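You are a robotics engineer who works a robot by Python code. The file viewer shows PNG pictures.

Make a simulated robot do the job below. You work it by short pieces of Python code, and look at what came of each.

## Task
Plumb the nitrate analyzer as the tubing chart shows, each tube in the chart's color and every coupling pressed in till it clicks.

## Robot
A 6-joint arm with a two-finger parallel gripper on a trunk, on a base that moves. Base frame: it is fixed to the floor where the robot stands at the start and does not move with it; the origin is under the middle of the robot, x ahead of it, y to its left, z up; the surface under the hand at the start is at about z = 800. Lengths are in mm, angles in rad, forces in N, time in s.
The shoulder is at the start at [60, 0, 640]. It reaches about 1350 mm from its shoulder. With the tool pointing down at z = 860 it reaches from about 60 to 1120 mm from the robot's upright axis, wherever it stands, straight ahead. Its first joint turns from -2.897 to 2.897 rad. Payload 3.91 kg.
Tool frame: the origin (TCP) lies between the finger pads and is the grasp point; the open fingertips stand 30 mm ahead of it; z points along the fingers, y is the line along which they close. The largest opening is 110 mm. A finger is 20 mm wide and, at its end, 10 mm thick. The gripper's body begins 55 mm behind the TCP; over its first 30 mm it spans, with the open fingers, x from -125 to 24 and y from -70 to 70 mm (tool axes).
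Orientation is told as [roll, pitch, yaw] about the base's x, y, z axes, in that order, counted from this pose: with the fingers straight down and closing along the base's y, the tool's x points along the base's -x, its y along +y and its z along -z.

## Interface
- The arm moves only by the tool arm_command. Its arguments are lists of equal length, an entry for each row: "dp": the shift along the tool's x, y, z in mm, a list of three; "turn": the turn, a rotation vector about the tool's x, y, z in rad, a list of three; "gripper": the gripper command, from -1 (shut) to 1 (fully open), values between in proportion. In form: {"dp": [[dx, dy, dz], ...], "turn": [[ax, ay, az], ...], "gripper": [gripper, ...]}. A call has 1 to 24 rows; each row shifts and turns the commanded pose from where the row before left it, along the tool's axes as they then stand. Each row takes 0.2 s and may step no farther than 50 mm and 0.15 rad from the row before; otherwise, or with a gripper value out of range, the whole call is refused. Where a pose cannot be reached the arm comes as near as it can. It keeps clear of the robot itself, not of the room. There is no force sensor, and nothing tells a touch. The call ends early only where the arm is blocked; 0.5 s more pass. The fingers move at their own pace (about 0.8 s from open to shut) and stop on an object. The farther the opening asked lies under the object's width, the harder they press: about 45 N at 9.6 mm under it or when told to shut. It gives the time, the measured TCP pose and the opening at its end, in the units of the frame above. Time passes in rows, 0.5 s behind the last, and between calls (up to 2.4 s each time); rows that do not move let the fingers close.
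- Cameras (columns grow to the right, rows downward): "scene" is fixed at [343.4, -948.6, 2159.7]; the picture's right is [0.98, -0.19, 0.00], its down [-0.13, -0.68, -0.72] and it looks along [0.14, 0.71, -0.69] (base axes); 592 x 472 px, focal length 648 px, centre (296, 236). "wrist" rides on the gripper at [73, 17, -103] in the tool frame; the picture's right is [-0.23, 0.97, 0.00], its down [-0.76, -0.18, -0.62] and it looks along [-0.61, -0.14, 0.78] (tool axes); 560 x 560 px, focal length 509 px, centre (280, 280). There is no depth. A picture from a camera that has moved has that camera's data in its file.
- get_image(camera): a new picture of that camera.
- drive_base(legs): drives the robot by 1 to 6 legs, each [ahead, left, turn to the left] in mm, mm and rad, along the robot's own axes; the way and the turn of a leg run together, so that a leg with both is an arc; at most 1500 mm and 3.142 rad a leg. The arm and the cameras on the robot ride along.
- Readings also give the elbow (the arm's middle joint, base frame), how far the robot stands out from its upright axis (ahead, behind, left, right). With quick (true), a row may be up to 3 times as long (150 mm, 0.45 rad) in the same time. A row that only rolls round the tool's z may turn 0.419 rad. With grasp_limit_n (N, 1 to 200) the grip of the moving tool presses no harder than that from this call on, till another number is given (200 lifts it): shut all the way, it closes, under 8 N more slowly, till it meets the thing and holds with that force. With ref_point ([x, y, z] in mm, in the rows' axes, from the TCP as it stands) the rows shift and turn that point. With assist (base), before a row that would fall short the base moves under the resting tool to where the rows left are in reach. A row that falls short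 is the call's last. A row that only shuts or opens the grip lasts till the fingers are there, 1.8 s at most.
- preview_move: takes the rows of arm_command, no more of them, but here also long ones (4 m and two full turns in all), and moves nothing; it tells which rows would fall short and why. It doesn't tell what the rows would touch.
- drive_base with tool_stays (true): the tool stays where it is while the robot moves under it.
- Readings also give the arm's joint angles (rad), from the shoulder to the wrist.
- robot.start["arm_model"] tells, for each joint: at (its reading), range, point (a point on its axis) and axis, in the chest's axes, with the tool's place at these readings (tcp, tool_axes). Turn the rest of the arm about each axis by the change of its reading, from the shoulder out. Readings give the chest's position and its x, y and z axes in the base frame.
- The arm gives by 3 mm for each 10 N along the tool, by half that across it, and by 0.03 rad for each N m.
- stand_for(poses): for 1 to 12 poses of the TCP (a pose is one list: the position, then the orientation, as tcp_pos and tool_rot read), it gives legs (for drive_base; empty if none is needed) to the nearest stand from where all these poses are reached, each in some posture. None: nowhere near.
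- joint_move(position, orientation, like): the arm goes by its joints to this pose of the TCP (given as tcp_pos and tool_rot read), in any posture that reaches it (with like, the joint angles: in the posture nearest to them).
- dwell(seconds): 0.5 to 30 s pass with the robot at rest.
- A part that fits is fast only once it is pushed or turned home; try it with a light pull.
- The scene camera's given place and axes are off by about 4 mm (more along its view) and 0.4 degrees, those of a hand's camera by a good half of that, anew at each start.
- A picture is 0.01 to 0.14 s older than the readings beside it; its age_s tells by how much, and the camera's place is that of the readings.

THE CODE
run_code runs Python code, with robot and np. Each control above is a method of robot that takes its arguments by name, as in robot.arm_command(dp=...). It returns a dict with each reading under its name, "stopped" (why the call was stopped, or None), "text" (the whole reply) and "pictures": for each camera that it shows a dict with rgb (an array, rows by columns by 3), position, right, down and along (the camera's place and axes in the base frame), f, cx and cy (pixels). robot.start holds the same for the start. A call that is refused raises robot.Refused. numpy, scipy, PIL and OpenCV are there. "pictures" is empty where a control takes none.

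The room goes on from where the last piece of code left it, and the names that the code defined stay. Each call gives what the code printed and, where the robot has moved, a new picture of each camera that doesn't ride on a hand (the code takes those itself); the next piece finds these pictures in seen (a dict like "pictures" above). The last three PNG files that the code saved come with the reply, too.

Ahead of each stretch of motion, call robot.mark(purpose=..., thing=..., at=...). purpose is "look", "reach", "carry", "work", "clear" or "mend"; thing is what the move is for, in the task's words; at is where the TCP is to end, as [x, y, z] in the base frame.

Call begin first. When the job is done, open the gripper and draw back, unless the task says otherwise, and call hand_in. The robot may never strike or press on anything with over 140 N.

Request:
begin()

```text
The code runs in /workdir/runs/start0.
time_s: 0.0
tcp_pos: [453.1, 366.4, 1168.0]
tool_rot: [-0.003, 0.002, 0.002]
width: 110.0
joint angles: [-0.752, -0.073, 0.0, 1.473, 0.0, 1.742, 0.752]
elbow: [61.9, 1.9, 1237.6]
robot x, y, heading: [-3.0, 2.3, 0.0]
stands out: [579.0, 305.0, 436.0, 305.0]
chest position: [61.5, 0.4, 639.0]
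chest axes: [[1.0, 0.0, -0.0022], [0.0, 1.0, -0.0011], [0.0022, 0.0011, 1.0]]
at 0 s; pictures: scene
```

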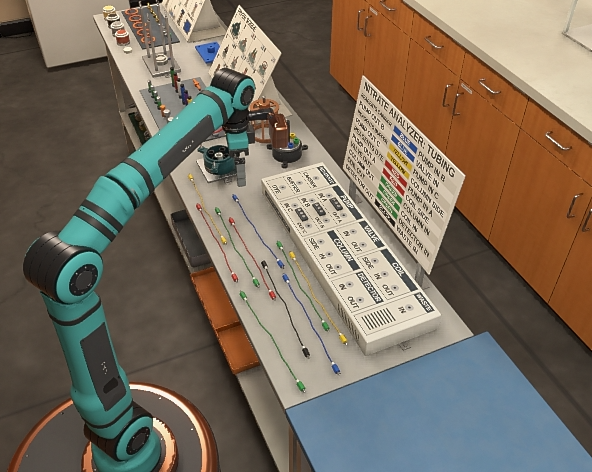

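```python
from PIL import Image
import json
print({k:v for k,v in robot.start.items() if k not in('pictures',)})
s=robot.get_image(camera='scene'); w=robot.get_image(camera='wrist')
S=s['pictures']['scene']; W=w['pictures']['wrist']
for P in (S,W): print({k:v for k,v in P.items() if k!='rgb'})
Image.fromarray(W['rgb']).resize((1120,1120),Image.LANCZOS).save('w0.png')
Image.fromarray(S['rgb']).crop((330,60,490,290)).resize((960,1380),Image.LANCZOS).save('chart.png')
Image.fromarray(S['rgb']).crop((170,140,460,410)).resize((1450,1350),Image.LANCZOS).save('s0.png')
```

```text
{'stopped': None, 'text': 'time_s: 0.0\ntcp_pos: [453.1, 366.4, 1168.0]\ntool_rot: [-0.003, 0.002, 0.002]\nwidth: 110.0\njoint angles: [-0.752, -0.073, 0.0, 1.473, 0.0, 1.742, 0.752]\nelbow: [61.9, 1.9, 1237.6]\nrobot x, y, heading: [-3.0, 2.3, 0.0]\nstands out: [579.0, 305.0, 436.0, 305.0]\nchest position: [61.5, 0.4, 639.0]\nchest axes: [[1.0, 0.0, -0.0022], [0.0, 1.0, -0.0011], [0.0022, 0.0011, 1.0]]', 'time_s': 0.0, 'tcp_pos': [453.1, 366.4, 1168.0], 'tool_rot': [-0.003, 0.002, 0.002], 'width': 110.0, 'joint angles': [-0.752, -0.073, 0.0, 1.473, 0.0, 1.742, 0.752], 'elbow': [61.9, 1.9, 1237.6], 'robot x, y, heading': [-3.0, 2.3, 0.0], 'stands out': [579.0, 305.0, 436.0, 305.0], 'chest position': [61.5, 0.4, 639.0], 'chest axes': [[1.0, 0.0, -0.0022], [0.0, 1.0, -0.0011], [0.0022, 0.0011, 1.0]], 'arm_model': {'at': [-0.75224, -0.07383, 0.0, 1.47288, -0.0007, 1.74166, 0.75206], 'range': [[-2.86234, 2.86234], [-1.46608, 2.05949], [0.0, 0.0], [0.03491, 2.56563], [-2.86234, 2.86234], [-2.00713, 2.00713], [-3.00197, 3.00197]], 'point': [[-1.1, -0.6, -149.3], [-1.4, -0.7, 0.7], [-11.3, -9.9, 178.0], [-0.9, 0.2, 595.3], [119.1, 112.6, 671.1], [386.7, 363.0, 735.6], [386.9, 363.1, 665.6]], 'axis': [[0.0022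, 0.0011, -1.0], [-0.6832, 0.7302, -0.0006], [0.0, 0.0, 0.0], [-0.6832, 0.7302, -0.0006], [0.7191, 0.673, 0.1732], [-0.6831, 0.7303, -0.0014], [0.0033, 0.0012, -1.0]], 'slides': [False, False, False, False, False, False, False], 'tcp': [387.4, 363.3, 530.6], 'tool_axes': [[-1.0, 0.0001, -0.0033], [0.0001, 1.0, 0.0012], [0.0033, 0.0012, -1.0]]}}
{'position': array([ 343.4, -948.6, 2159.7]), 'right': array([ 0.9816, -0.1911,  0.    ]), 'down': array([-0.1319, -0.6774, -0.7237]), 'along': array([ 0.1383,  0.7104, -0.6901]), 'f': 648.4, 'cx': 296.0, 'cy': 236.0, 'age_s': 0.097}
{'position': array([ 379.2,  382.5, 1269.8]), 'right': array([ 2.262e-01,  9.740e-01, -3.000e-04]), 'down': array([ 0.7629, -0.177 ,  0.6218]), 'along': array([ 0.6056, -0.141 , -0.7832]), 'f': 509.3, 'cx': 280.0, 'cy': 280.0, 'age_s': 0.023}
at 0 s; pictures: w0.png, chart.png, s0.png
```

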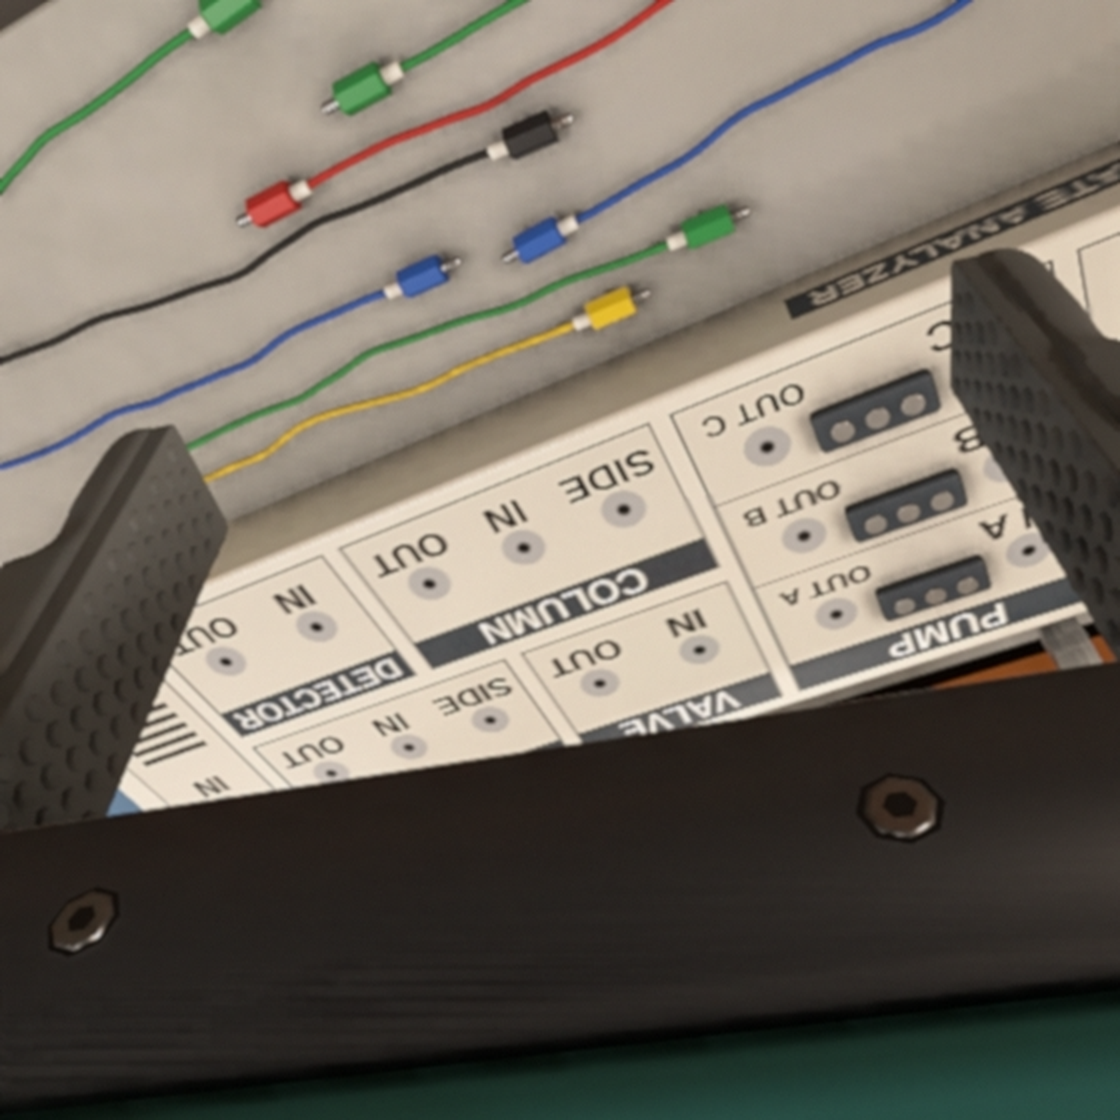

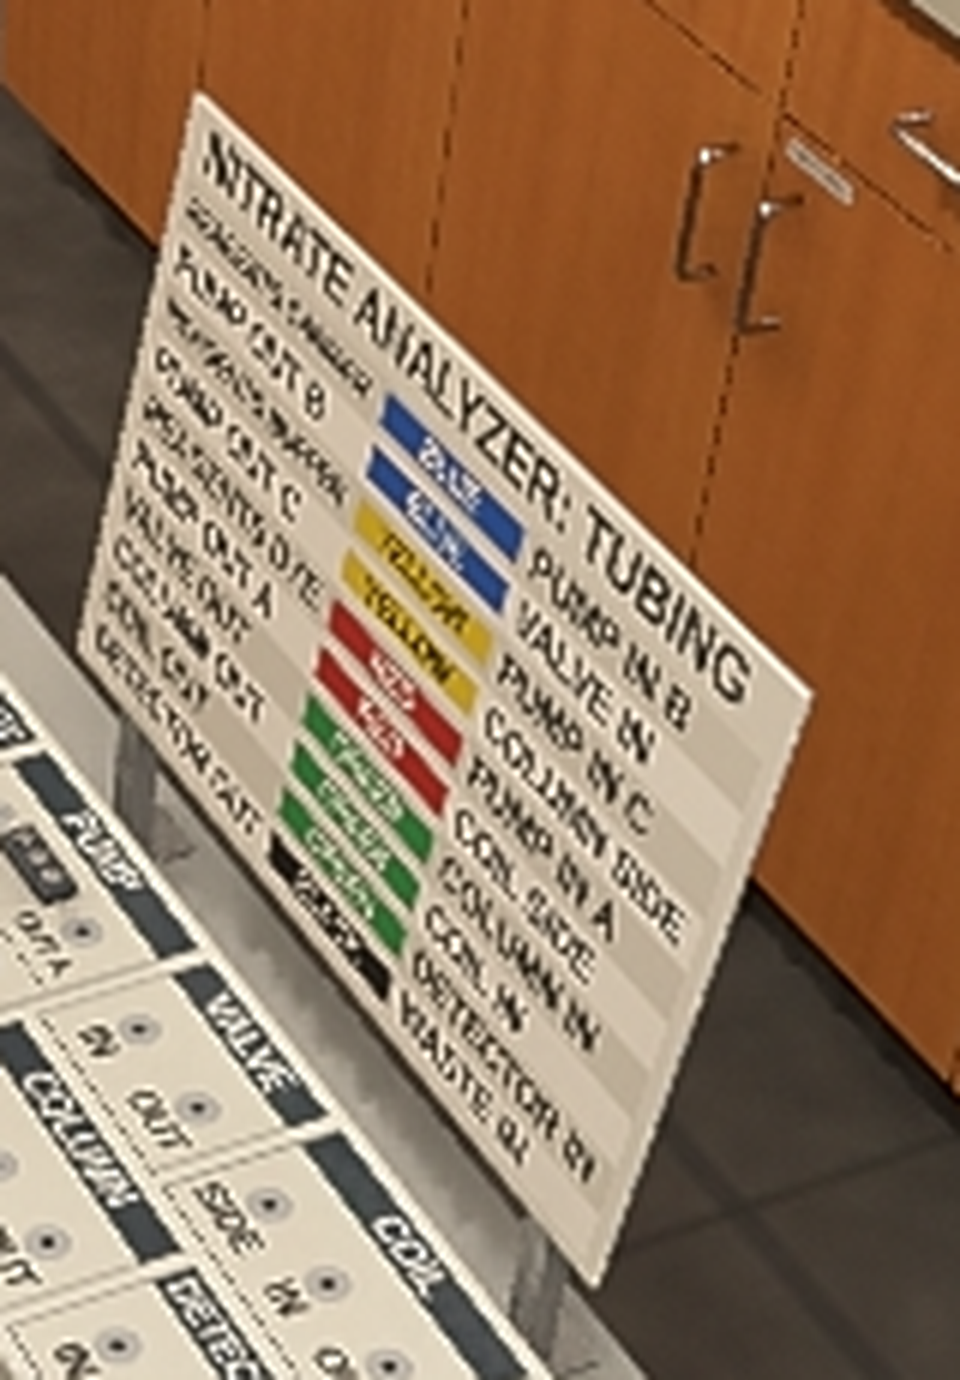

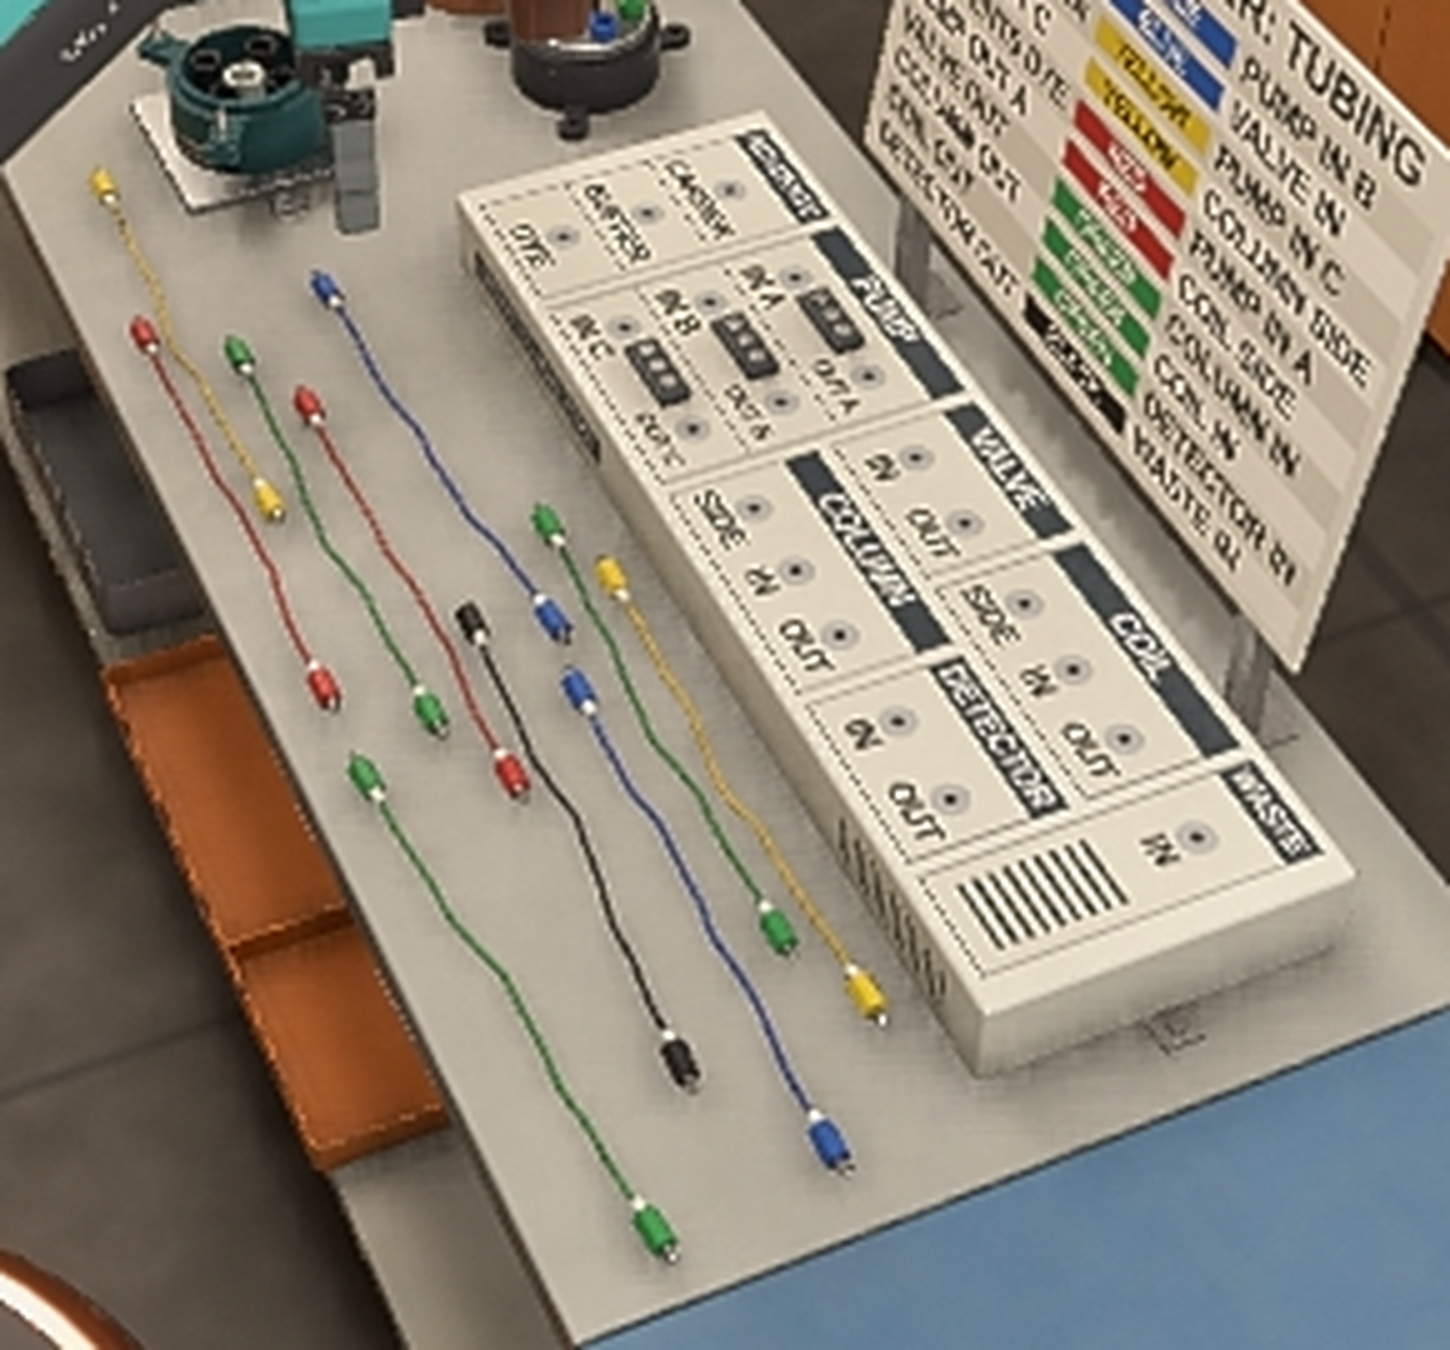

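```python
import cv2
from scipy.spatial.transform import Rotation as Rot
def avg(cam,n=8):
    ps=[robot.get_image(camera=cam)['pictures'][cam] for _ in range(n)]
    P=dict(ps[0]); P['rgb']=np.mean([p['rgb'].astype(float) for p in ps],0).round().astype(np.uint8); return P
S0=avg('scene',10); W0=avg('wrist',6)
def proj(P,X):
    X=np.asarray(X,float)-P['position']; z=X@P['along']
    return np.stack([P['cx']+P['f']*(X@P['right'])/z, P['cy']+P['f']*(X@P['down'])/z],-1)
def ray(P,uv):
    uv=np.asarray(uv,float)
    d=P['along']+((uv[...,0:1]-P['cx'])/P['f'])*P['right']+((uv[...,1:2]-P['cy'])/P['f'])*P['down']
    return d/np.linalg.norm(d,axis=-1,keepdims=True)
def onz(P,uv,z):
    d=ray(P,uv); return P['position']+d*((z-P['position'][2])/d[...,2:3])
R0=np.array([[-1,0,0],[0,1,0],[0,0,-1.]])
def Rof(rpy): return Rot.from_euler('xyz',rpy).as_matrix()@R0
def rpyof(R): return Rot.from_matrix(R@R0.T).as_euler('xyz')
def crop(P,box,k,name,pts=None,lines=None):
    im=np.array(Image.fromarray(P['rgb']).crop(box).resize(((box[2]-box[0])*k,(box[3]-box[1])*k),Image.BICUBIC))
    f=lambda uv:tuple(int(round(v)) for v in ((uv[0]+.5-box[0])*k-.5,(uv[1]+.5-box[1])*k-.5))
    if pts is not None:
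        for uv in pts: cv2.circle(im,f(uv),3,(255,0,255),1)
    if lines is not None:
        for a,b in lines: cv2.line(im,f(a),f(b),(255,0,255),1)
    Image.fromarray(im).save(name); return im
p=np.array(robot.start['tcp_pos']);R=Rof(robot.start['tool_rot'])
T=lambda v:p+R@np.array(v,float)
c=[T([x,y,z]) for z in(-55,-85) for x,y in((-125,-70),(24,-70),(24,70),(-125,70))]
uv=proj(S0,c)
L=[(uv[i],uv[(i+1)%4]) for i in range(4)]+[(uv[4+i],uv[4+(i+1)%4]) for i in range(4)]
a=crop(S0,(190,60,310,200),7,'g.png',pts=proj(S0,[T([0,0,0]),T([73,17,-103]),T([0,-55,30]),T([0,55,30])]),lines=L)
b=crop(S0,(190,60,310,200),7,'g2.png')
Image.fromarray(np.hstack([a,b])).save('g.png')
# rectify chart
src=np.float32([[330+198/6-.5,60+92/6-.5],[330+813/6-.5,60+693/6-.5],[330+597/6-.5,60+1290/6-.5],[330+75/6-.5,60+648/6-.5]])
H=cv2.getPerspectiveTransform(src,np.float32([[20,20],[1220,20],[1220,820],[20,820]]))
Image.fromarray(cv2.warpPerspective(S0['rgb'],H,(1240,840),flags=cv2.INTER_CUBIC)).save('chart.png')
```

```text
at 0 s; pictures: g2.png, g.png, chart.png
```

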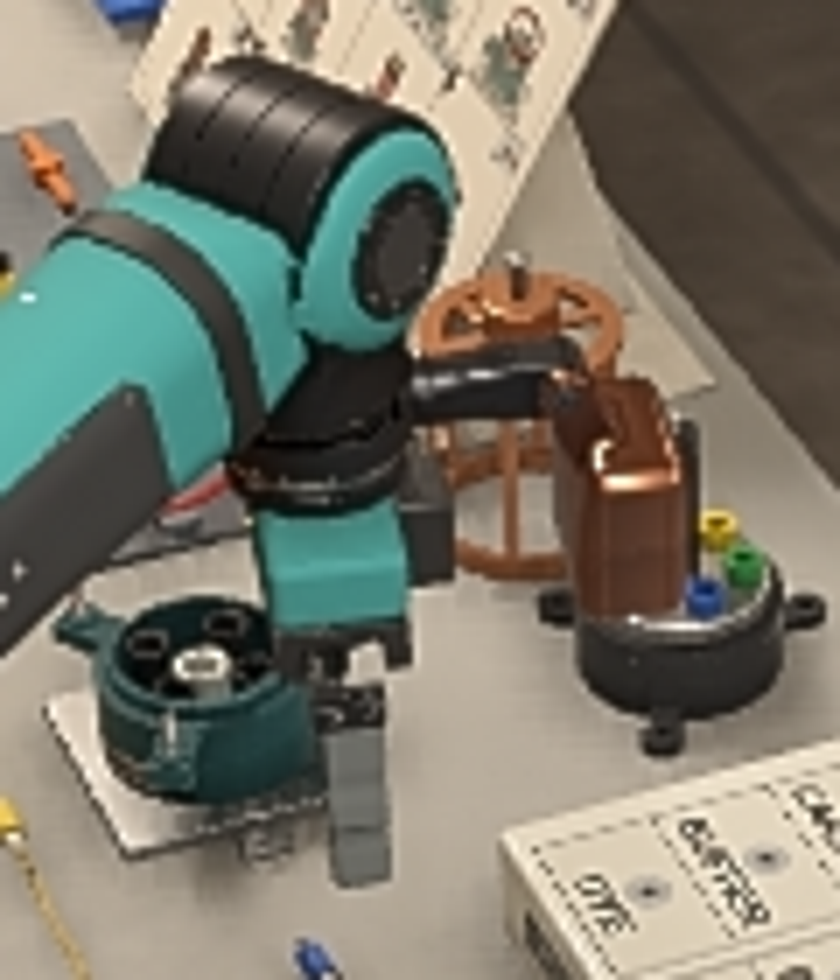

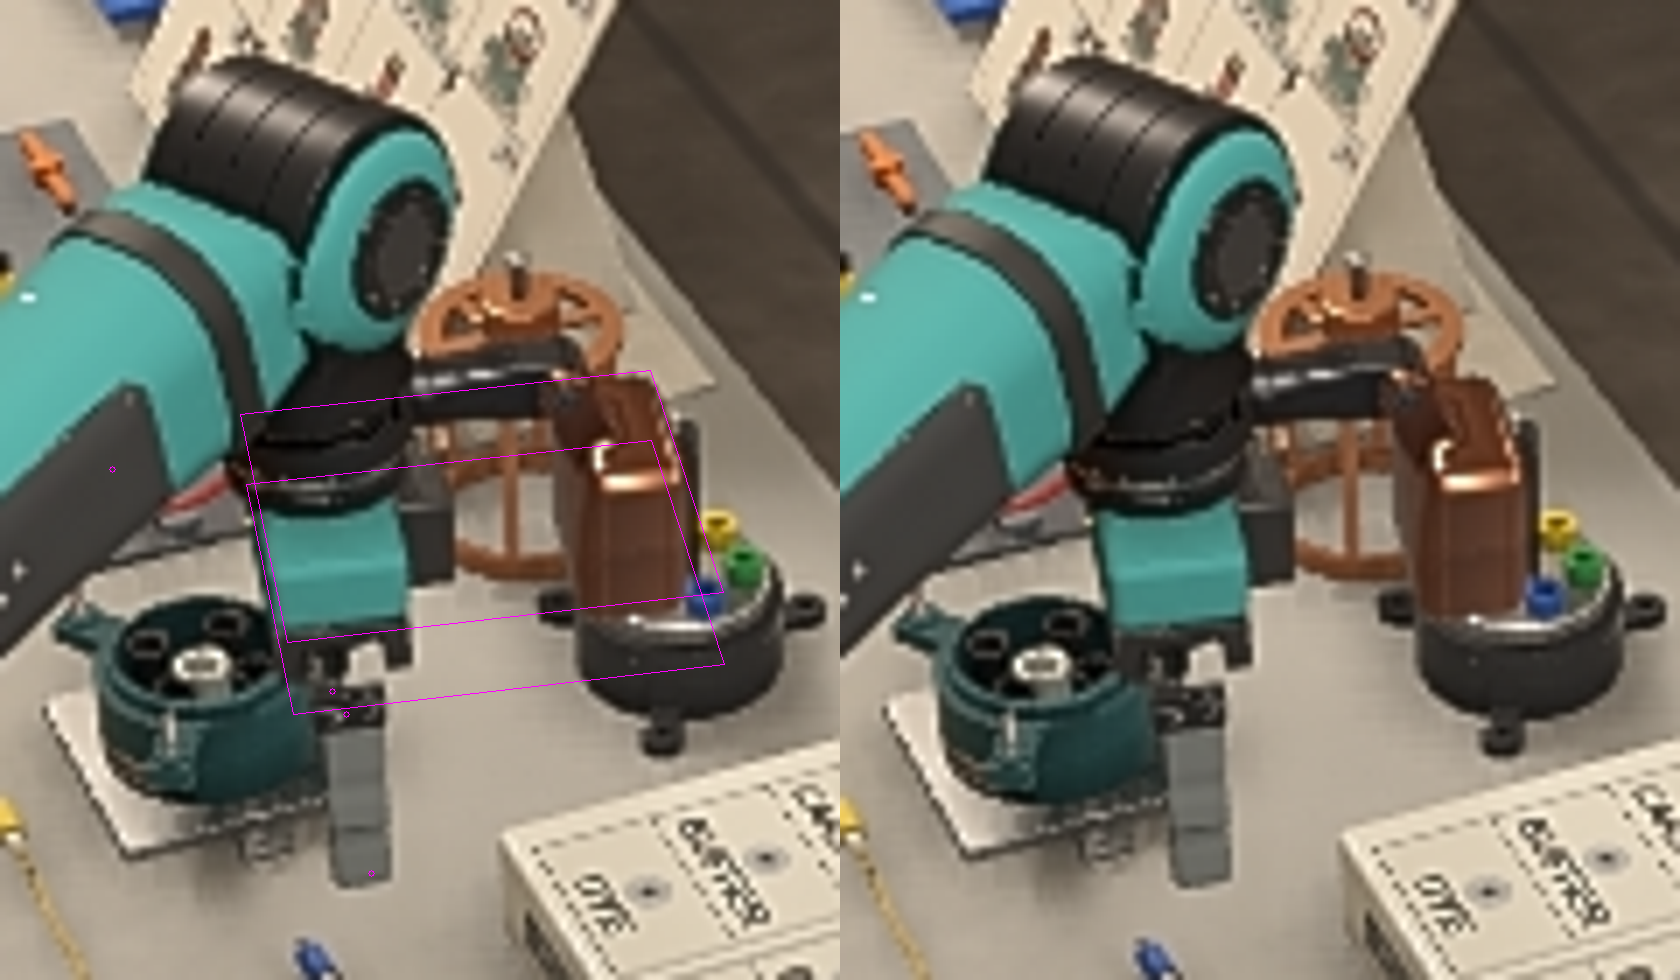

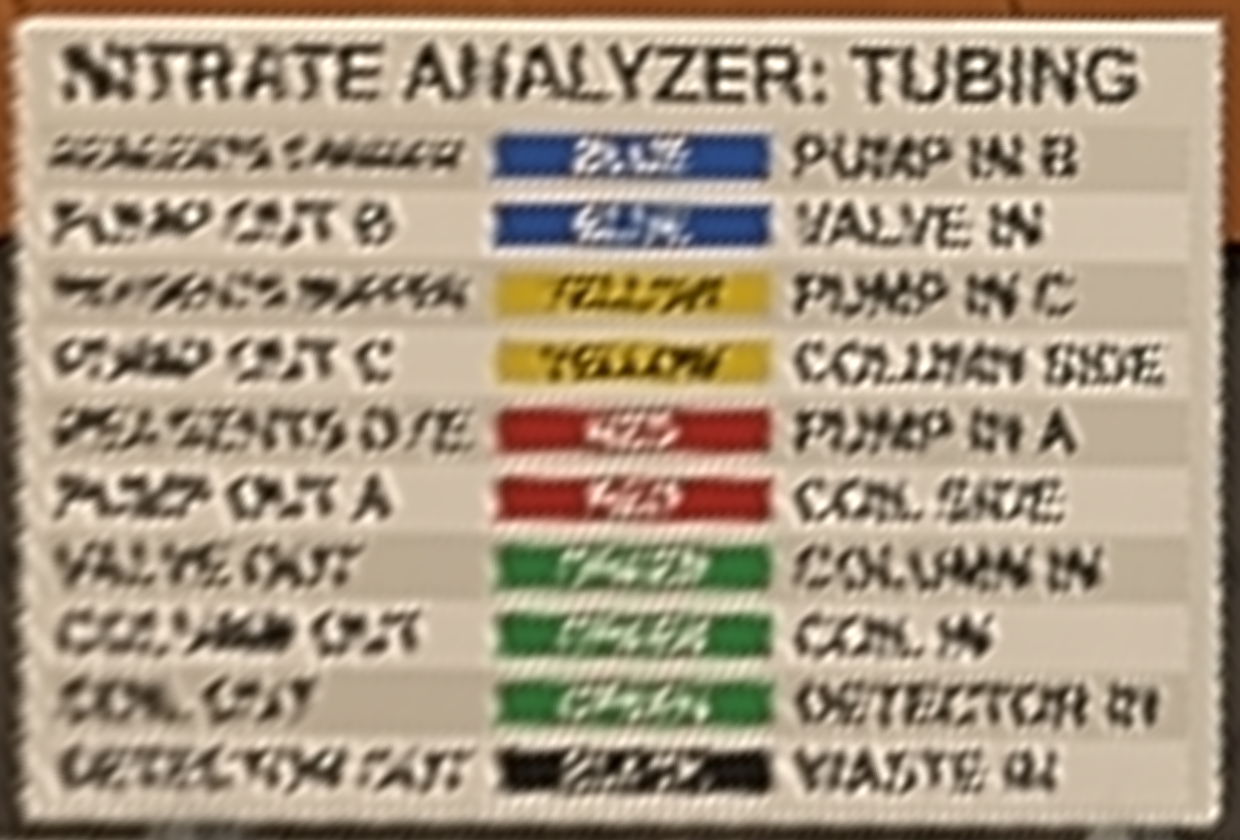

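```python
def s0(x,y): return np.array([170+(x+.5)/5-.5,140+(y+.5)/5-.5])
def w0(x,y): return np.array([(x+.5)/2-.5,(y+.5)/2-.5])
ps={'CARRIER':(730,190),'BUFFER':(647,213),'DYE':(562,236),'INA':(795,277),'INB':(709,302),'INC':(624,327),'OUTA':(868,376),'OUTB':(781,402),'OUTC':(692,429),
'VIN':(916,457),'VOUT':(964,523),'CSIDE':(753,508),'CIN':(795,570),'COUT':(839,635),'KSIDE':(1024,603),'KIN':(1073,669),'KOUT':(1124,738),'DIN':(898,721),'DOUT':(950,799),'WASTE':(1197,837)}
pw={'OUTC':(767,447),'OUTB':(804,536),'OUTA':(836,614),'INA':(1029,551),'CSIDE':(624,510),'CIN':(524,548),'COUT':(429,584),'VIN':(699,650),'VOUT':(600,684),'DIN':(316,627),'DOUT':(226,662),'KSIDE':(490,720),'KIN':(409,747),'KOUT':(331,773)}
def tri(obs):
    A=np.zeros((3,3));b=np.zeros(3)
    for P,uv in obs:
        d=ray(P,uv);M=np.eye(3)-np.outer(d,d);A+=M;b+=M@P['position']
    X=np.linalg.solve(A,b)
    return X,[np.round(proj(P,X)-uv,1) for P,uv in obs]
np.set_printoptions(precision=2,suppress=True,linewidth=150)
for k in pw: print(k,*tri([(S0,s0(*ps[k])),(W0,w0(*pw[k]))]))
cs={'Y1a':(104,183),'Y1b':(267,498),'R1a':(144,333),'R1b':(323,686),'G1a':(238,353),'G1b':(431,712),'R2a':(308,404),'R2b':(511,775),'B1a':(325,287),'B1b':(551,617),
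'G2a':(546,523),'G2b':(777,928),'Y2a':(611,575),'Y2b':(866,995),'Ka':(469,618),'Kb':(680,1062),'B2a':(577,690),'B2b':(829,1143),'G3a':(365,775),'G3b':(654,1228)}
cw={'G1b':(360,88),'R2b':(272,204),'Ka':(530,135),'B1b':(538,240),'B2a':(421,276),'G2a':(708,227),'Y2a':(610,308)}
for k in cw: print(k,*tri([(S0,s0(*cs[k])),(W0,w0(*cw[k]))]))
```

```text
OUTC [645.55 418.27 868.55] [array([ 0.1, -0.1]), array([-0.2, -0.2])]
OUTB [701.77 430.88 868.56] [array([-0.,  0.]), array([0. , 0.1])]
OUTA [757.76 443.25 868.44] [array([-0.1,  0.1]), array([0.2, 0.4])]
INA [735.31 539.02 870.3 ] [array([-0.1,  0.1]), array([0.2, 0.3])]
CSIDE [666.39 347.13 867.72] [array([ 0. , -0.1]), array([-0.2, -0.2])]
CIN [678.59 294.07 867.24] [array([-0., -0.]), array([-0., -0.])]
COUT [690.85 240.56 866.78] [array([-0.1,  0. ]), array([0.1, 0.2])]
VIN [767.95 369.46 868.02] [array([-0.1,  0.2]), array([0.3, 0.5])]
VOUT [781.3  311.75 867.61] [array([-0.1,  0.1]), array([0.1, 0.3])]
DIN [706.58 172.62 866.36] [array([-0.2,  0.1]), array([0.3, 0.5])]
DOUT [719.9  114.52 865.94] [array([-0.1,  0.1]), array([0.2, 0.4])]
KSIDE [796.99 243.97 867.01] [array([-0.2,  0.2]), array([0.3, 0.6])]
KIN [809.34 190.82 866.52] [array([-0.2,  0.3]), array([0.4, 0.7])]
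KOUT [821.47 137.18 866.39] [array([-0.3,  0.3]), array([0.4, 0.8])]
G1b [467.25 275.73 813.3 ] [array([ 0.1, -0.1]), array([-0.1, -0.3])]
R2b [503.77 220.75 813.8 ] [array([ 0.2, -0.1]), array([-0.3, -0.6])]
Ka [499.81 340.61 817.05] [array([ 0.3, -0.2]), array([-0.5, -1.2])]
B1b [545.79 332.94 816.32] [array([ 0.1, -0.1]), array([-0.2, -0.5])]
B2a [550.6  275.45 814.73] [array([ 0.2, -0.1]), array([-0.3, -0.5])]
G2a [556.49 408.89 817.39] [array([ 0.2, -0.2]), array([-0.4, -0.9])]
Y2a [585.44 358.46 817.45] [array([ 0., -0.]), array([-0.1, -0.1])]
at 0 s; pictures: none, as the robot has not moved
```

```python
PZ=867; TZ=815
port={k:onz(S0,s0(*v),PZ) for k,v in ps.items()}
coup={k:onz(S0,s0(*v),TZ) for k,v in cs.items()}
ang=np.arctan2(*( (port['OUTA']-port['OUTC'])[[1,0]] )); print(np.degrees(ang), np.degrees(np.arctan2(*((port['WASTE']-port['CARRIER'])[[1,0]]))))
ang=np.radians(12.9); eV=np.array([np.cos(ang),np.sin(ang),0]); eU=np.array([-np.sin(ang),np.cos(ang),0]); O=port['OUTC']*[1,1,0]
vu=lambda X:np.array([(X-O)@eV,(X-O)@eU])
for k,v in port.items(): print(k,v,vu(v))
for k,v in coup.items(): print(k,v,vu(v))
for k in ['Y1','R1','G1','R2','B1','G2','Y2','K','B2','G3']: print(k,np.linalg.norm(coup[k+'a']-coup[k+'b']))
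for n,q in dict(FL=(458,196),BL=(757,113),FR=(985,1013),BR=(1353,872)).items(): print(n,vu(onz(S0,s0(*q),PZ)))
for n,q in dict(FRb=(978,1075),edge1=(5,175),edge2=(578,1345),back=(1445,880),leg=(1248,742),leg2=(912,305)).items(): print(n,vu(onz(S0,s0(*q),807)))
def top(P,z,v0=-330,v1=260,u0=-520,u1=420,k=1.5):
    us=np.arange(u1,u0,-1/k); vs=np.arange(v1,v0,-1/k)
    X=O+us[None,:,None]*eU+vs[:,None,None]*eV+np.array([0,0,z])
    m=proj(P,X).astype(np.float32); return cv2.remap(P['rgb'],m[...,0],m[...,1],cv2.INTER_CUBIC)
Image.fromarray(top(S0,TZ)).save('t1.png');Image.fromarray(top(S0,PZ,-80,200,-460,280,2)).save('t2.png')
crop(W0,(100,20,400,200),5,'w1.png');
```

```text
12.797478100253205 -77.78887831272674
CARRIER [715.44 635.19 867.  ] [116.07 194.48]
BUFFER [658.93 622.46 867.  ] [ 58.14 194.69]
DYE [602.1  610.18 867.  ] [  0.  195.4]
INA [736.61 543.29 867.  ] [116.19 100.18]
INB [679.42 530.18 867.  ] [ 57.51 100.16]
INC [623.8  517.17 867.  ] [ 0.39 99.9 ]
OUTA [758.63 445.35 867.  ] [115.79  -0.21]
OUTB [702.36 432.73 867.  ] [58.12  0.05]
OUTC [645.72 419.7  867.  ] [0. 0.]
VIN [768.88 371.23 867.  ] [109.24 -74.75]
VOUT [781.82 312.69 867.  ] [ 108.78 -134.7 ]
CSIDE [666.39 347.69 867.  ] [  4.08 -74.81]
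CIN [678.66 294.31 867.  ] [   4.12 -129.59]
COUT [691.   240.53 867.  ] [   4.14 -184.76]
KSIDE [797.79 244.78 867.  ] [ 109.18 -204.46]
KIN [810.1  191.29 867.  ] [ 109.24 -259.35]
KOUT [822.34 137.65 867.  ] [ 109.2  -314.36]
DIN [707.01 172.54 867.  ] [   4.56 -254.61]
DOUT [720.04 113.98 867.  ] [   4.2 -314.6]
WASTE [838.95  64.46 867.  ] [ 109.05 -389.41]
Y1a [323.12 785.78 815.  ] [-232.73  428.86]
Y1b [396.   463.75 815.  ] [-233.58   98.69]
R1a [336.45 628.38 815.  ] [-254.87  272.45]
R1b [410.01 305.34 815.  ] [-255.28  -58.85]
G1a [392.72 597.97 815.  ] [-206.81  230.24]
G1b [466.88 274.13 815.  ] [-206.82 -101.97]
R2a [430.1  542.24 815.  ] [-182.81  167.58]
R2b [503.13 219.55 815.  ] [-183.67 -163.27]
B1a [454.21 651.22 815.  ] [-134.99  268.43]
B1b [545.57 333.99 815.  ] [-116.76  -61.19]
G2a [556.08 410.81 815.  ] [-89.36  11.35]
G2b [622.77  87.89 815.  ] [ -96.44 -318.32]
Y2a [585.83 360.81 815.  ] [-71.52 -44.03]
Y2b [658.06  36.46 815.  ] [ -73.53 -376.33]
Ka [499.09 342.22 815.  ] [-160.22  -42.79]
Kb [555.44  13.5  815.  ] [-178.68 -375.8 ]
B2a [550.04 274.96 815.  ] [-125.57 -119.73]
B2b [618.   -48.54 815.  ] [-131.55 -450.23]
G3a [424.45 234.87 815.  ] [-256.94 -130.78]
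G3b [523.31 -80.16 815.  ] [-230.91 -459.92]
Y1 330.1707259768768
R1 331.3007941809859
G1 332.21779420797714
R2 330.8537463053703
B1 330.1264920517255
G2 329.74201454773186
Y2 332.30192670375203
K 333.5173909348306
B2 330.5612411060075
G3 330.1733505325975
FL [-44.85 259.16]
BL [166.66 260.48]
FR [ -45.25 -444.38]
BR [ 170.06 -442.01]
FRb [ -41.32 -439.11]
edge1 [-288.73  474.17]
edge2 [-288.02 -499.45]
back [ 247.82 -428.41]
leg [ 203.83 -300.81]
leg2 [205.81 108.12]
at 0 s; pictures: t1.png, t2.png, w1.png
```

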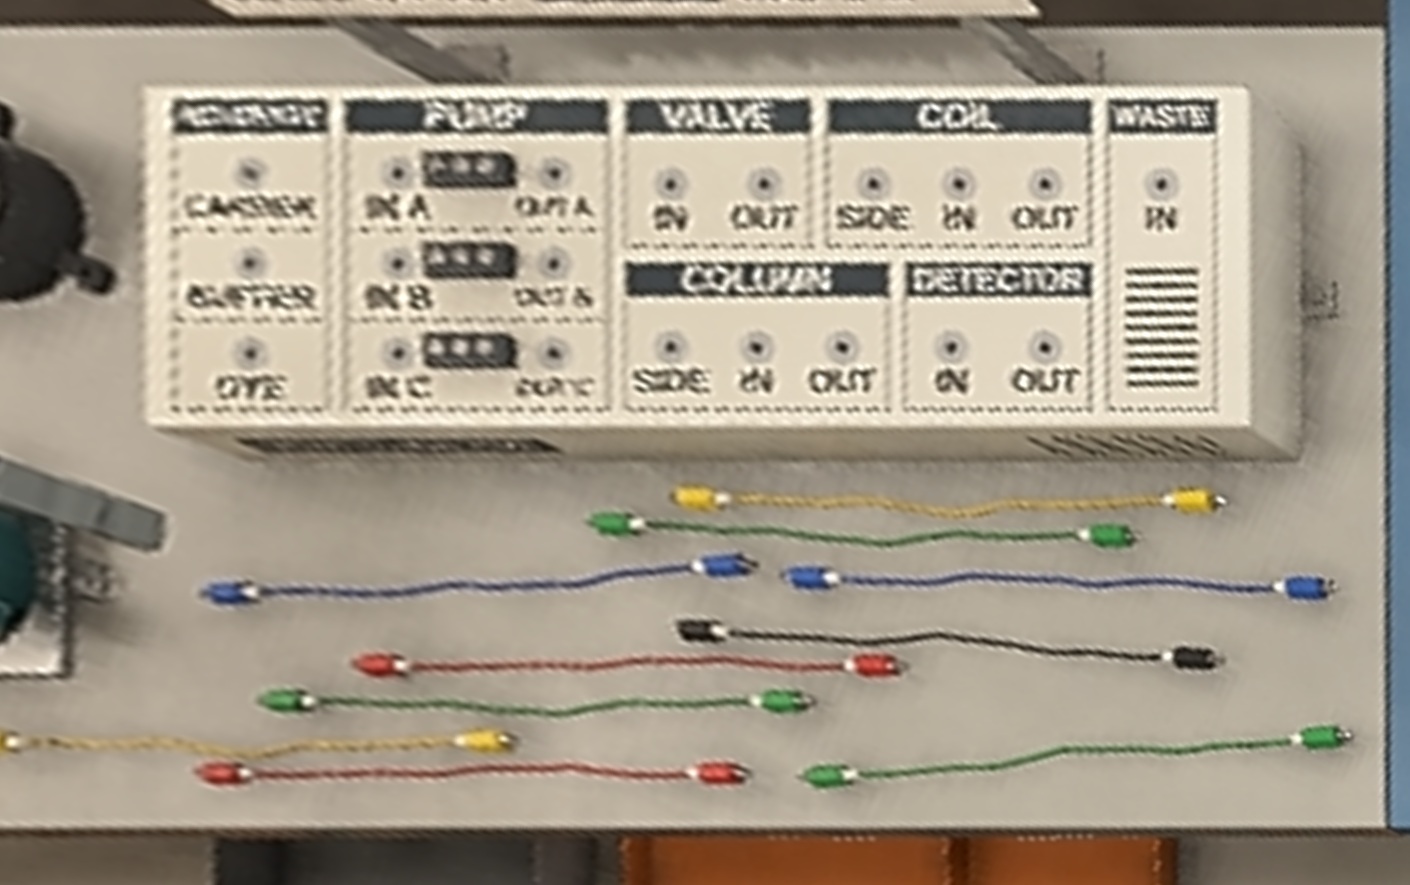

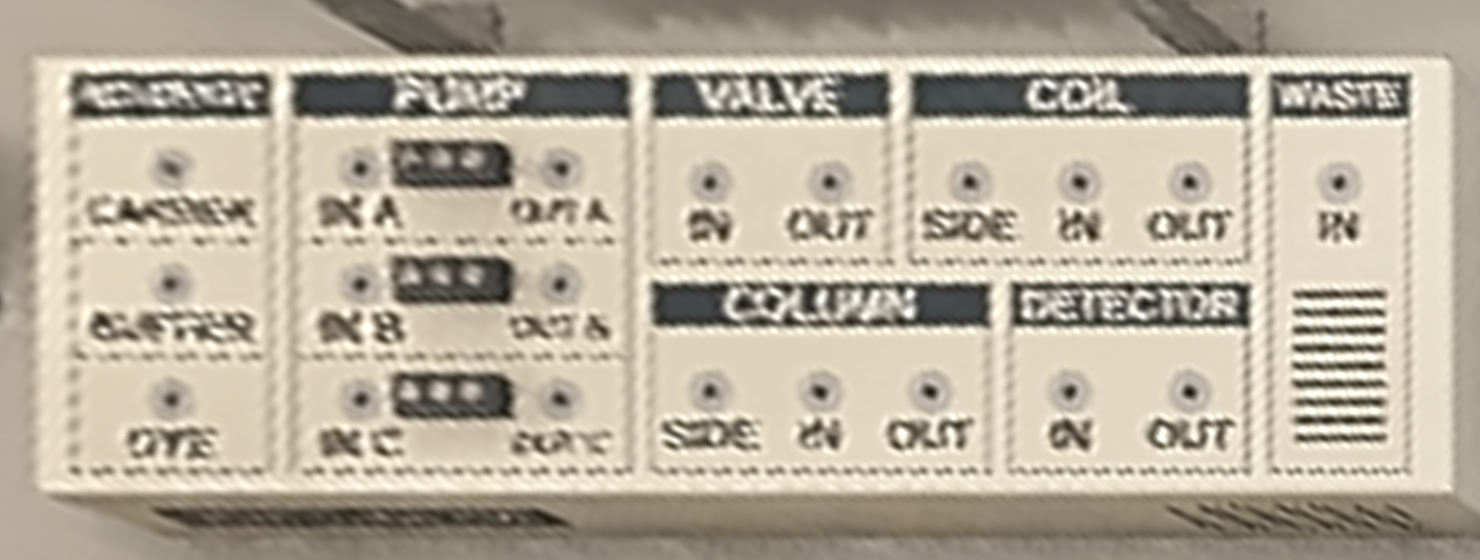

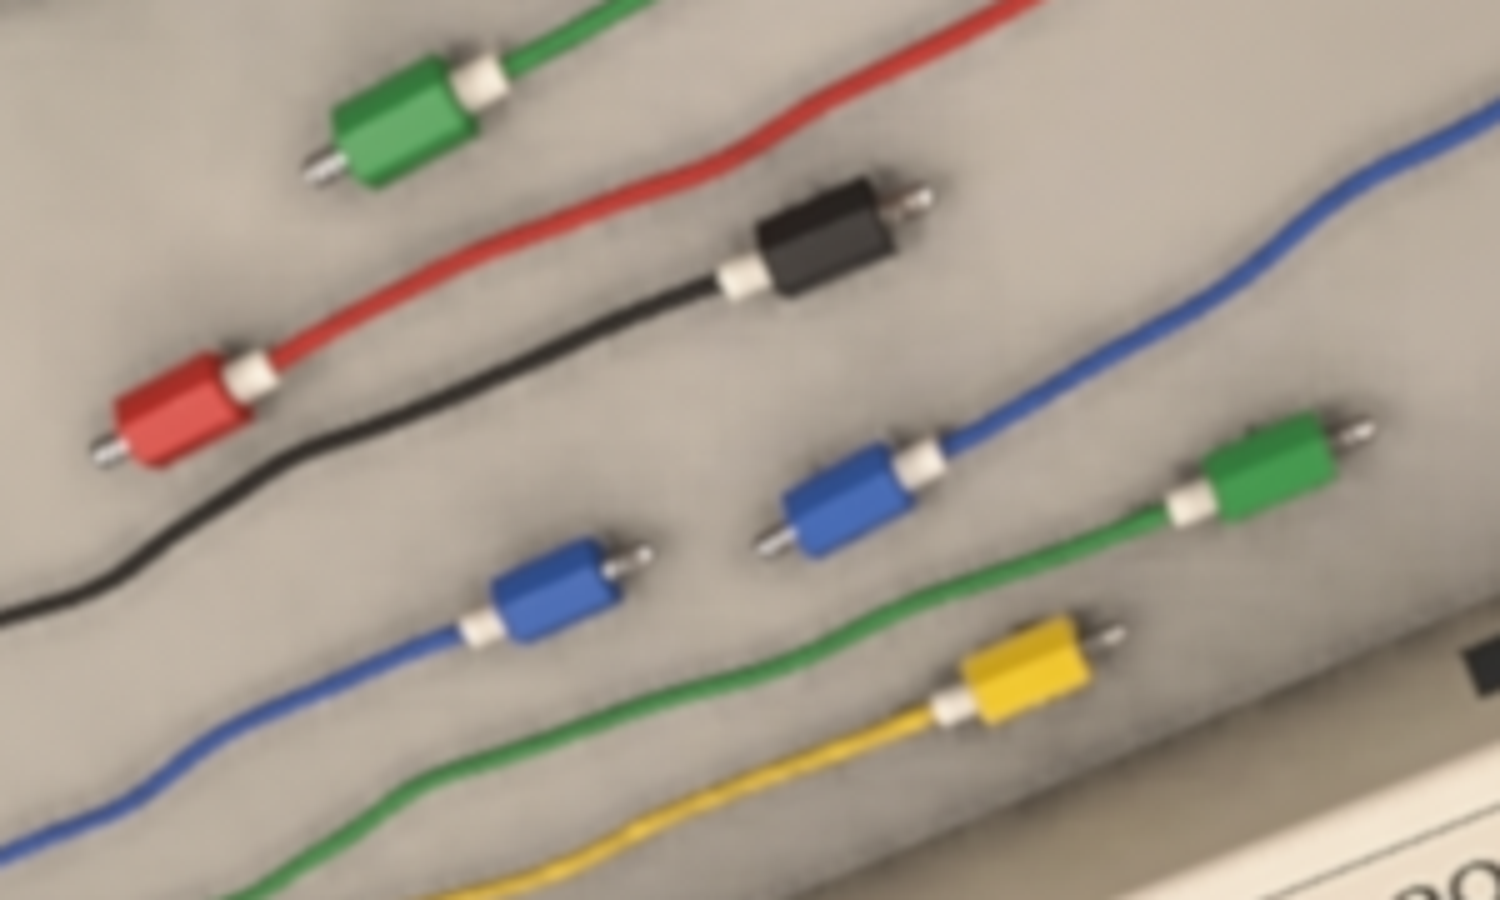

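```python
from scipy.optimize import least_squares
AM=robot.start['arm_model']; J=[0,1,3,4,5,6]
Cp=np.array(robot.start['chest position']); CR=np.array(robot.start['chest axes']).T
q0=np.array(AM['at'])[J]; lim=np.array(AM['range'])[J]
pts_=np.array(AM['point'])[J]; ax_=np.array(AM['axis'])[J]; ax_/=np.linalg.norm(ax_,axis=1,keepdims=True)
tcp0=np.array(AM['tcp']); Rt0=Rot.from_matrix(np.array(AM['tool_axes']).T).as_matrix()
def rv(w):
    return cv2.Rodrigues(np.asarray(w,float))[0]
def lg(R): return Rot.from_matrix(R).as_rotvec()
def fk(q,full=False):
    R=CR.copy();t=Cp+[3,2,0];P=[];A=[]
    for i in range(6):
        P.append(R@pts_[i]+t);A.append(R@ax_[i])
        Ri=rv(ax_[i]*(q[i]-q0[i])); t=t+R@(pts_[i]-Ri@pts_[i]); R=R@Ri
    if full: return R@tcp0+t,R@Rt0,np.array(P),np.array(A)
    return R@tcp0+t,R@Rt0
def ik(p,R,q):
    q=np.array(q,float)
    for it in range(60):
        p1,R1,P,A=fk(q,True)
        e=np.r_[(p-p1)/300,lg(R@R1.T)]
        if np.abs(e).max()<1e-5: break
        Jm=np.vstack([np.cross(A,p1-P).T/300,A.T])
        dq=Jm.T@np.linalg.solve(Jm@Jm.T+1e-5*np.eye(6),e)
        q+=dq*min(1,0.3/np.abs(dq).max())
    return q
Z=np.array([0,0,1.])
def W(v,u,z): return O+v*eV+u*eU+z*Z
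def hd(deg): r=np.radians(deg); return np.cos(r)*eV+np.sin(r)*eU   # heading: 0=+v (back), 90=+u (left), 180=front
def Rtool(camdeg,tilt,roll=0):
    # camera side (+x) toward heading camdeg; tilt>0: camera side low (pick), tilt<0: bracket side low (insert)
    h=hd(camdeg);a=np.radians(tilt)
    x=h*np.cos(a)-Z*np.sin(a); z=-h*np.sin(a)-Z*np.cos(a)
    R=np.c_[x,np.cross(z,x),z]
    return rv(h*np.radians(roll))@R
def chain(poses,q,n=12):
    out=[];p,R=fk(q)
    for p2,R2 in poses:
        w=lg(R2@R.T)
        for s in np.linspace(0,1,n+1)[1:]: q=ik(p+(p2-p)*s,rv(w*s)@R,q)
        p,R=p2,R2;out.append(q)
    return np.array(out)
def tipto(X,R): return X-30*R[:,2],R
print(lim.T)
print(chain([tipto(W(-117,-61,880),Rtool(90,50)),tipto(W(-117,-61,816),Rtool(90,54)),tipto(W(-60,50,950),Rtool(90,0)),tipto(W(116,195,880),Rtool(90,-36)),tipto(W(116,195,880),Rtool(60,-36)),tipto(W(116,195,880),Rtool(45,-36))],q0))
print(chain([tipto(W(-135,268,880),Rtool(270,50)),tipto(W(-135,268,816),Rtool(290,45)),tipto(W(-60,150,950),Rtool(300,0)),tipto(W(58,100,880),Rtool(330,-45)),tipto(W(58,100,880),Rtool(360,-45)),tipto(W(58,100,880),Rtool(360,-55))],q0))
for n,q in dict(TL=(198,92),TR=(813,693),BR=(597,1290),BL=(75,648)).items():
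    d=ray(S0,np.array([330+q[0]/6-.5,60+q[1]/6-.5]));X=S0['position']+d*((205-vu(S0['position'])[0])/(d@eV));print(n,vu(X),X[2])
for n,q in dict(motorfoot=(572,125),motorfoot2=(675,38),plate1=(195,212),plate2=(135,100),plate3=(330,175)).items(): print(n,vu(onz(S0,s0(*q),812)))
```

```text
[[-2.86 -1.47  0.03 -2.86 -2.01 -3.  ]
 [ 2.86  2.06  2.57  2.86  2.01  3.  ]]
[[-0.85  0.19  1.81 -0.68  1.72  2.3 ]
 [-0.87  0.25  1.88 -0.71  1.67  2.39]
 [-0.72  0.15  1.56 -0.    1.43  2.07]
 [-0.63  0.46  1.35  0.63  1.15  1.76]
 [-0.69  0.36  1.49  0.47  0.8   2.31]
 [-0.73  0.34  1.53  0.26  0.68  2.71]]
[[-0.83  0.13  1.87  1.01  0.84 -1.56]
 [-0.81  0.26  1.8   0.9   1.07 -1.79]
 [-0.84  0.25  1.44 -0.    1.45 -1.48]
 [-0.9   0.28  1.65 -0.86  1.06 -1.56]
 [-0.82  0.17  1.8  -0.75  0.62 -2.04]
 [-0.85  0.16  1.88 -1.15  0.55 -1.67]]
TL [205.   103.22] 1260.2106982687567
TR [ 205.   -378.47] 1262.1658214128552
BR [ 205.   -328.16] 888.4701993568124
BL [205.   185.93] 885.7007847615293
motorfoot [ 78.31 364.38]
motorfoot2 [183.96 427.2 ]
plate1 [-186.14  378.75]
plate2 [-185.19  512.03]
plate3 [-91.18 379.62]
at 0 s; pictures: none, as the robot has not moved
```

```python
from scipy.ndimage import uniform_filter1d
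st={'p':np.array(robot.start['tcp_pos']),'R':Rof(robot.start['tool_rot']),'g':110.,'r':robot.start}
st['cp'],st['cR']=st['p'].copy(),st['R'].copy()
LOG=[]
def params(p,R,near=None):
    y=R[:,1]; hh=np.cross(Z,y); hh/=np.linalg.norm(hh)
    cam=np.degrees(np.arctan2(hh@eU,hh@eV))
    if near is not None: cam=near+(cam-near+180)%360-180
    y0=Rtool(cam,0)[:,1]
    roll=np.degrees(np.arctan2(np.cross(y0,y)@hh,y0@y))
    x=(rv(-hh*np.radians(roll))@R)[:,0]
    tilt=np.degrees(np.arctan2(-x[2],x@hh))
    X=p+30*R[:,2]
    return np.r_[vu(X),X[2],cam,tilt,roll]
def pose(s):
    R=Rtool(*s[3:6]); return W(*s[:3])-30*R[:,2],R
st['cam']=167.
def cur(cmd=True):
    return np.r_[params(*((st['cp'],st['cR']) if cmd else (st['p'],st['R'])),near=st['cam']),st['g']]
def plan(ways,vm=42,wm=0.135,sm=1.5):
    # ways: [v,u,z,cam,tilt,roll,opening(,vmax)] of the fingertip centre
    a=cur();D=[a];N=20
    for w in ways:
        v=w[7] if len(w)>7 else vm
        b=np.array(w[:7],float)
        ss=[pose(a+(b-a)*t) for t in np.linspace(0,1,11)]
        dl=max(np.linalg.norm(ss[i+1][0]-ss[i][0]) for i in range(10))*10
        da=max(np.linalg.norm(lg(ss[i+1][1]@ss[i][1].T)) for i in range(10))*10
        n=max(dl/v,da/wm,abs(b[6]-a[6])/25,0.3)
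        for t in np.linspace(0,1,int(np.ceil(n*N))+1)[1:]: D.append(a+(b-a)*t)
        a=b
    k=max(1,int(sm*N)); D=np.array([D[0]]*k+D+[D[-1]]*k)
    D=uniform_filter1d(D,k,axis=0,mode='nearest')[k//2:len(D)-k//2+1]
    n=max(1,int(np.ceil((len(D)-1)/N)))
    out=np.array([D[int(round(i*(len(D)-1)/n))] for i in range(1,n+1)]); out[-1]=a
    return out
def rows(Ss):
    p,R=st['cp'],st['cR'];dp=[];tn=[];g=[]
    for s in Ss:
        p2,R2=pose(s);dp.append((R.T@(p2-p)).tolist());tn.append(lg(R.T@R2).tolist());g.append(float(np.clip(s[6]/55-1,-1,1)));p,R=p2,R2
    return dict(dp=dp,turn=tn,gripper=g)
def qnow(): return np.array(st['r']['joint angles'])[J]
def joints(Ss):
    q=qnow();Q=[]
    for s in Ss: q=ik(*pose(s),q);Q.append(q)
    return np.array(Q)
def upd(r):
    st['r']=r;st['p']=np.array(r['tcp_pos']);st['R']=Rof(r['tool_rot'])
def run(Ss,**kw):
    Q=joints(Ss)
    assert (Q>lim[:,0]+.03).all() and (Q<lim[:,1]-.03).all(),Q
    for i in range(0,len(Ss),24):
        part=Ss[i:i+24]
        r=robot.arm_command(**rows(part),**kw); upd(r)
        st['cp'],st['cR']=pose(part[-1]);st['g']=part[-1][6];st['cam']=part[-1][3]
        LOG.append((r['time_s'],part[-1].copy(),cur(False),r['width']))
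        if r['stopped']:
            print('STOPPED',r['text']);break
    m=cur(False);print('t',r['time_s'],'rows',len(Ss),'meas',m[:6],'err',(m-cur())[:6],'width',r['width'],'q',qnow())
    return r
def mark(purpose,thing,s): robot.mark(purpose=purpose,thing=thing,at=[float(x) for x in pose(np.array(s,float))[0]])
WP=[]
def wshot(n=3,tag=''):
    P=avg('wrist',n);P['p']=st['p'].copy();P['R']=st['R'].copy();P['tag']=tag;P['w']=st['r']['width'];P['cp']=st['cp'].copy();P['cR']=st['cR'].copy();WP.append(P);return P
W0['p']=st['p'].copy();W0['R']=st['R'].copy();W0['tag']='start';W0['cp']=st['p'].copy();W0['cR']=st['R'].copy();WP.append(W0)
print(cur())
h=[-120,-45,880,93,48,0,26]
Ss=plan([h]);print(len(Ss));print(joints(Ss)[::3])
mark('reach','blue tube coupling',h)
r=run(Ss);print(r['text'])
P=wshot(tag='hoverB1b');S=avg('scene',4)
crop(P,(0,0,560,560),2,'w.png');crop(S,(170,130,350,330),6,'s.png');
```

```text
[-199.73   -9.03 1138.    167.21   -0.11    0.17  110.  ]
13
[[-0.76 -0.08  1.49 -0.02  1.72  0.79]
 [-0.81 -0.11  1.66 -0.22  1.51  1.17]
 [-0.87 -0.07  1.77 -0.46  1.45  1.63]
 [-0.89  0.05  1.82 -0.62  1.56  2.03]
 [-0.88  0.18  1.81 -0.67  1.69  2.28]]
t 4.0 rows 13 meas [-122.    -44.68  879.59   92.88   47.9    -0.35] err [-2.    0.32 -0.41 -0.12 -0.1  -0.35] width 25.9 q [-0.88  0.17  1.81 -0.67  1.69  2.29]
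time_s: 4.0
tcp_pos: [530.6, 370.3, 899.7]
tool_rot: [0.009, -0.836, -1.302]
width: 25.9
joint angles: [-0.88, 0.173, 0.0, 1.806, -0.665, 1.686, 2.285]
elbow: [156.6, 116.6, 1217.7]
joints allow a turn about the tool's z of: [0.698, -5.236]
robot x, y, heading: [-3.0, 2.3, 0.0]
stands out: [577.0, 305.0, 586.0, 305.0]
chest position: [60.9, 1.0, 639.1]
chest axes: [[1.0, 0.0, -0.0027], [0.0, 1.0, -0.0021], [0.0027, 0.0021, 1.0]]
at 4 s; pictures: scene, w.png, s.png
```

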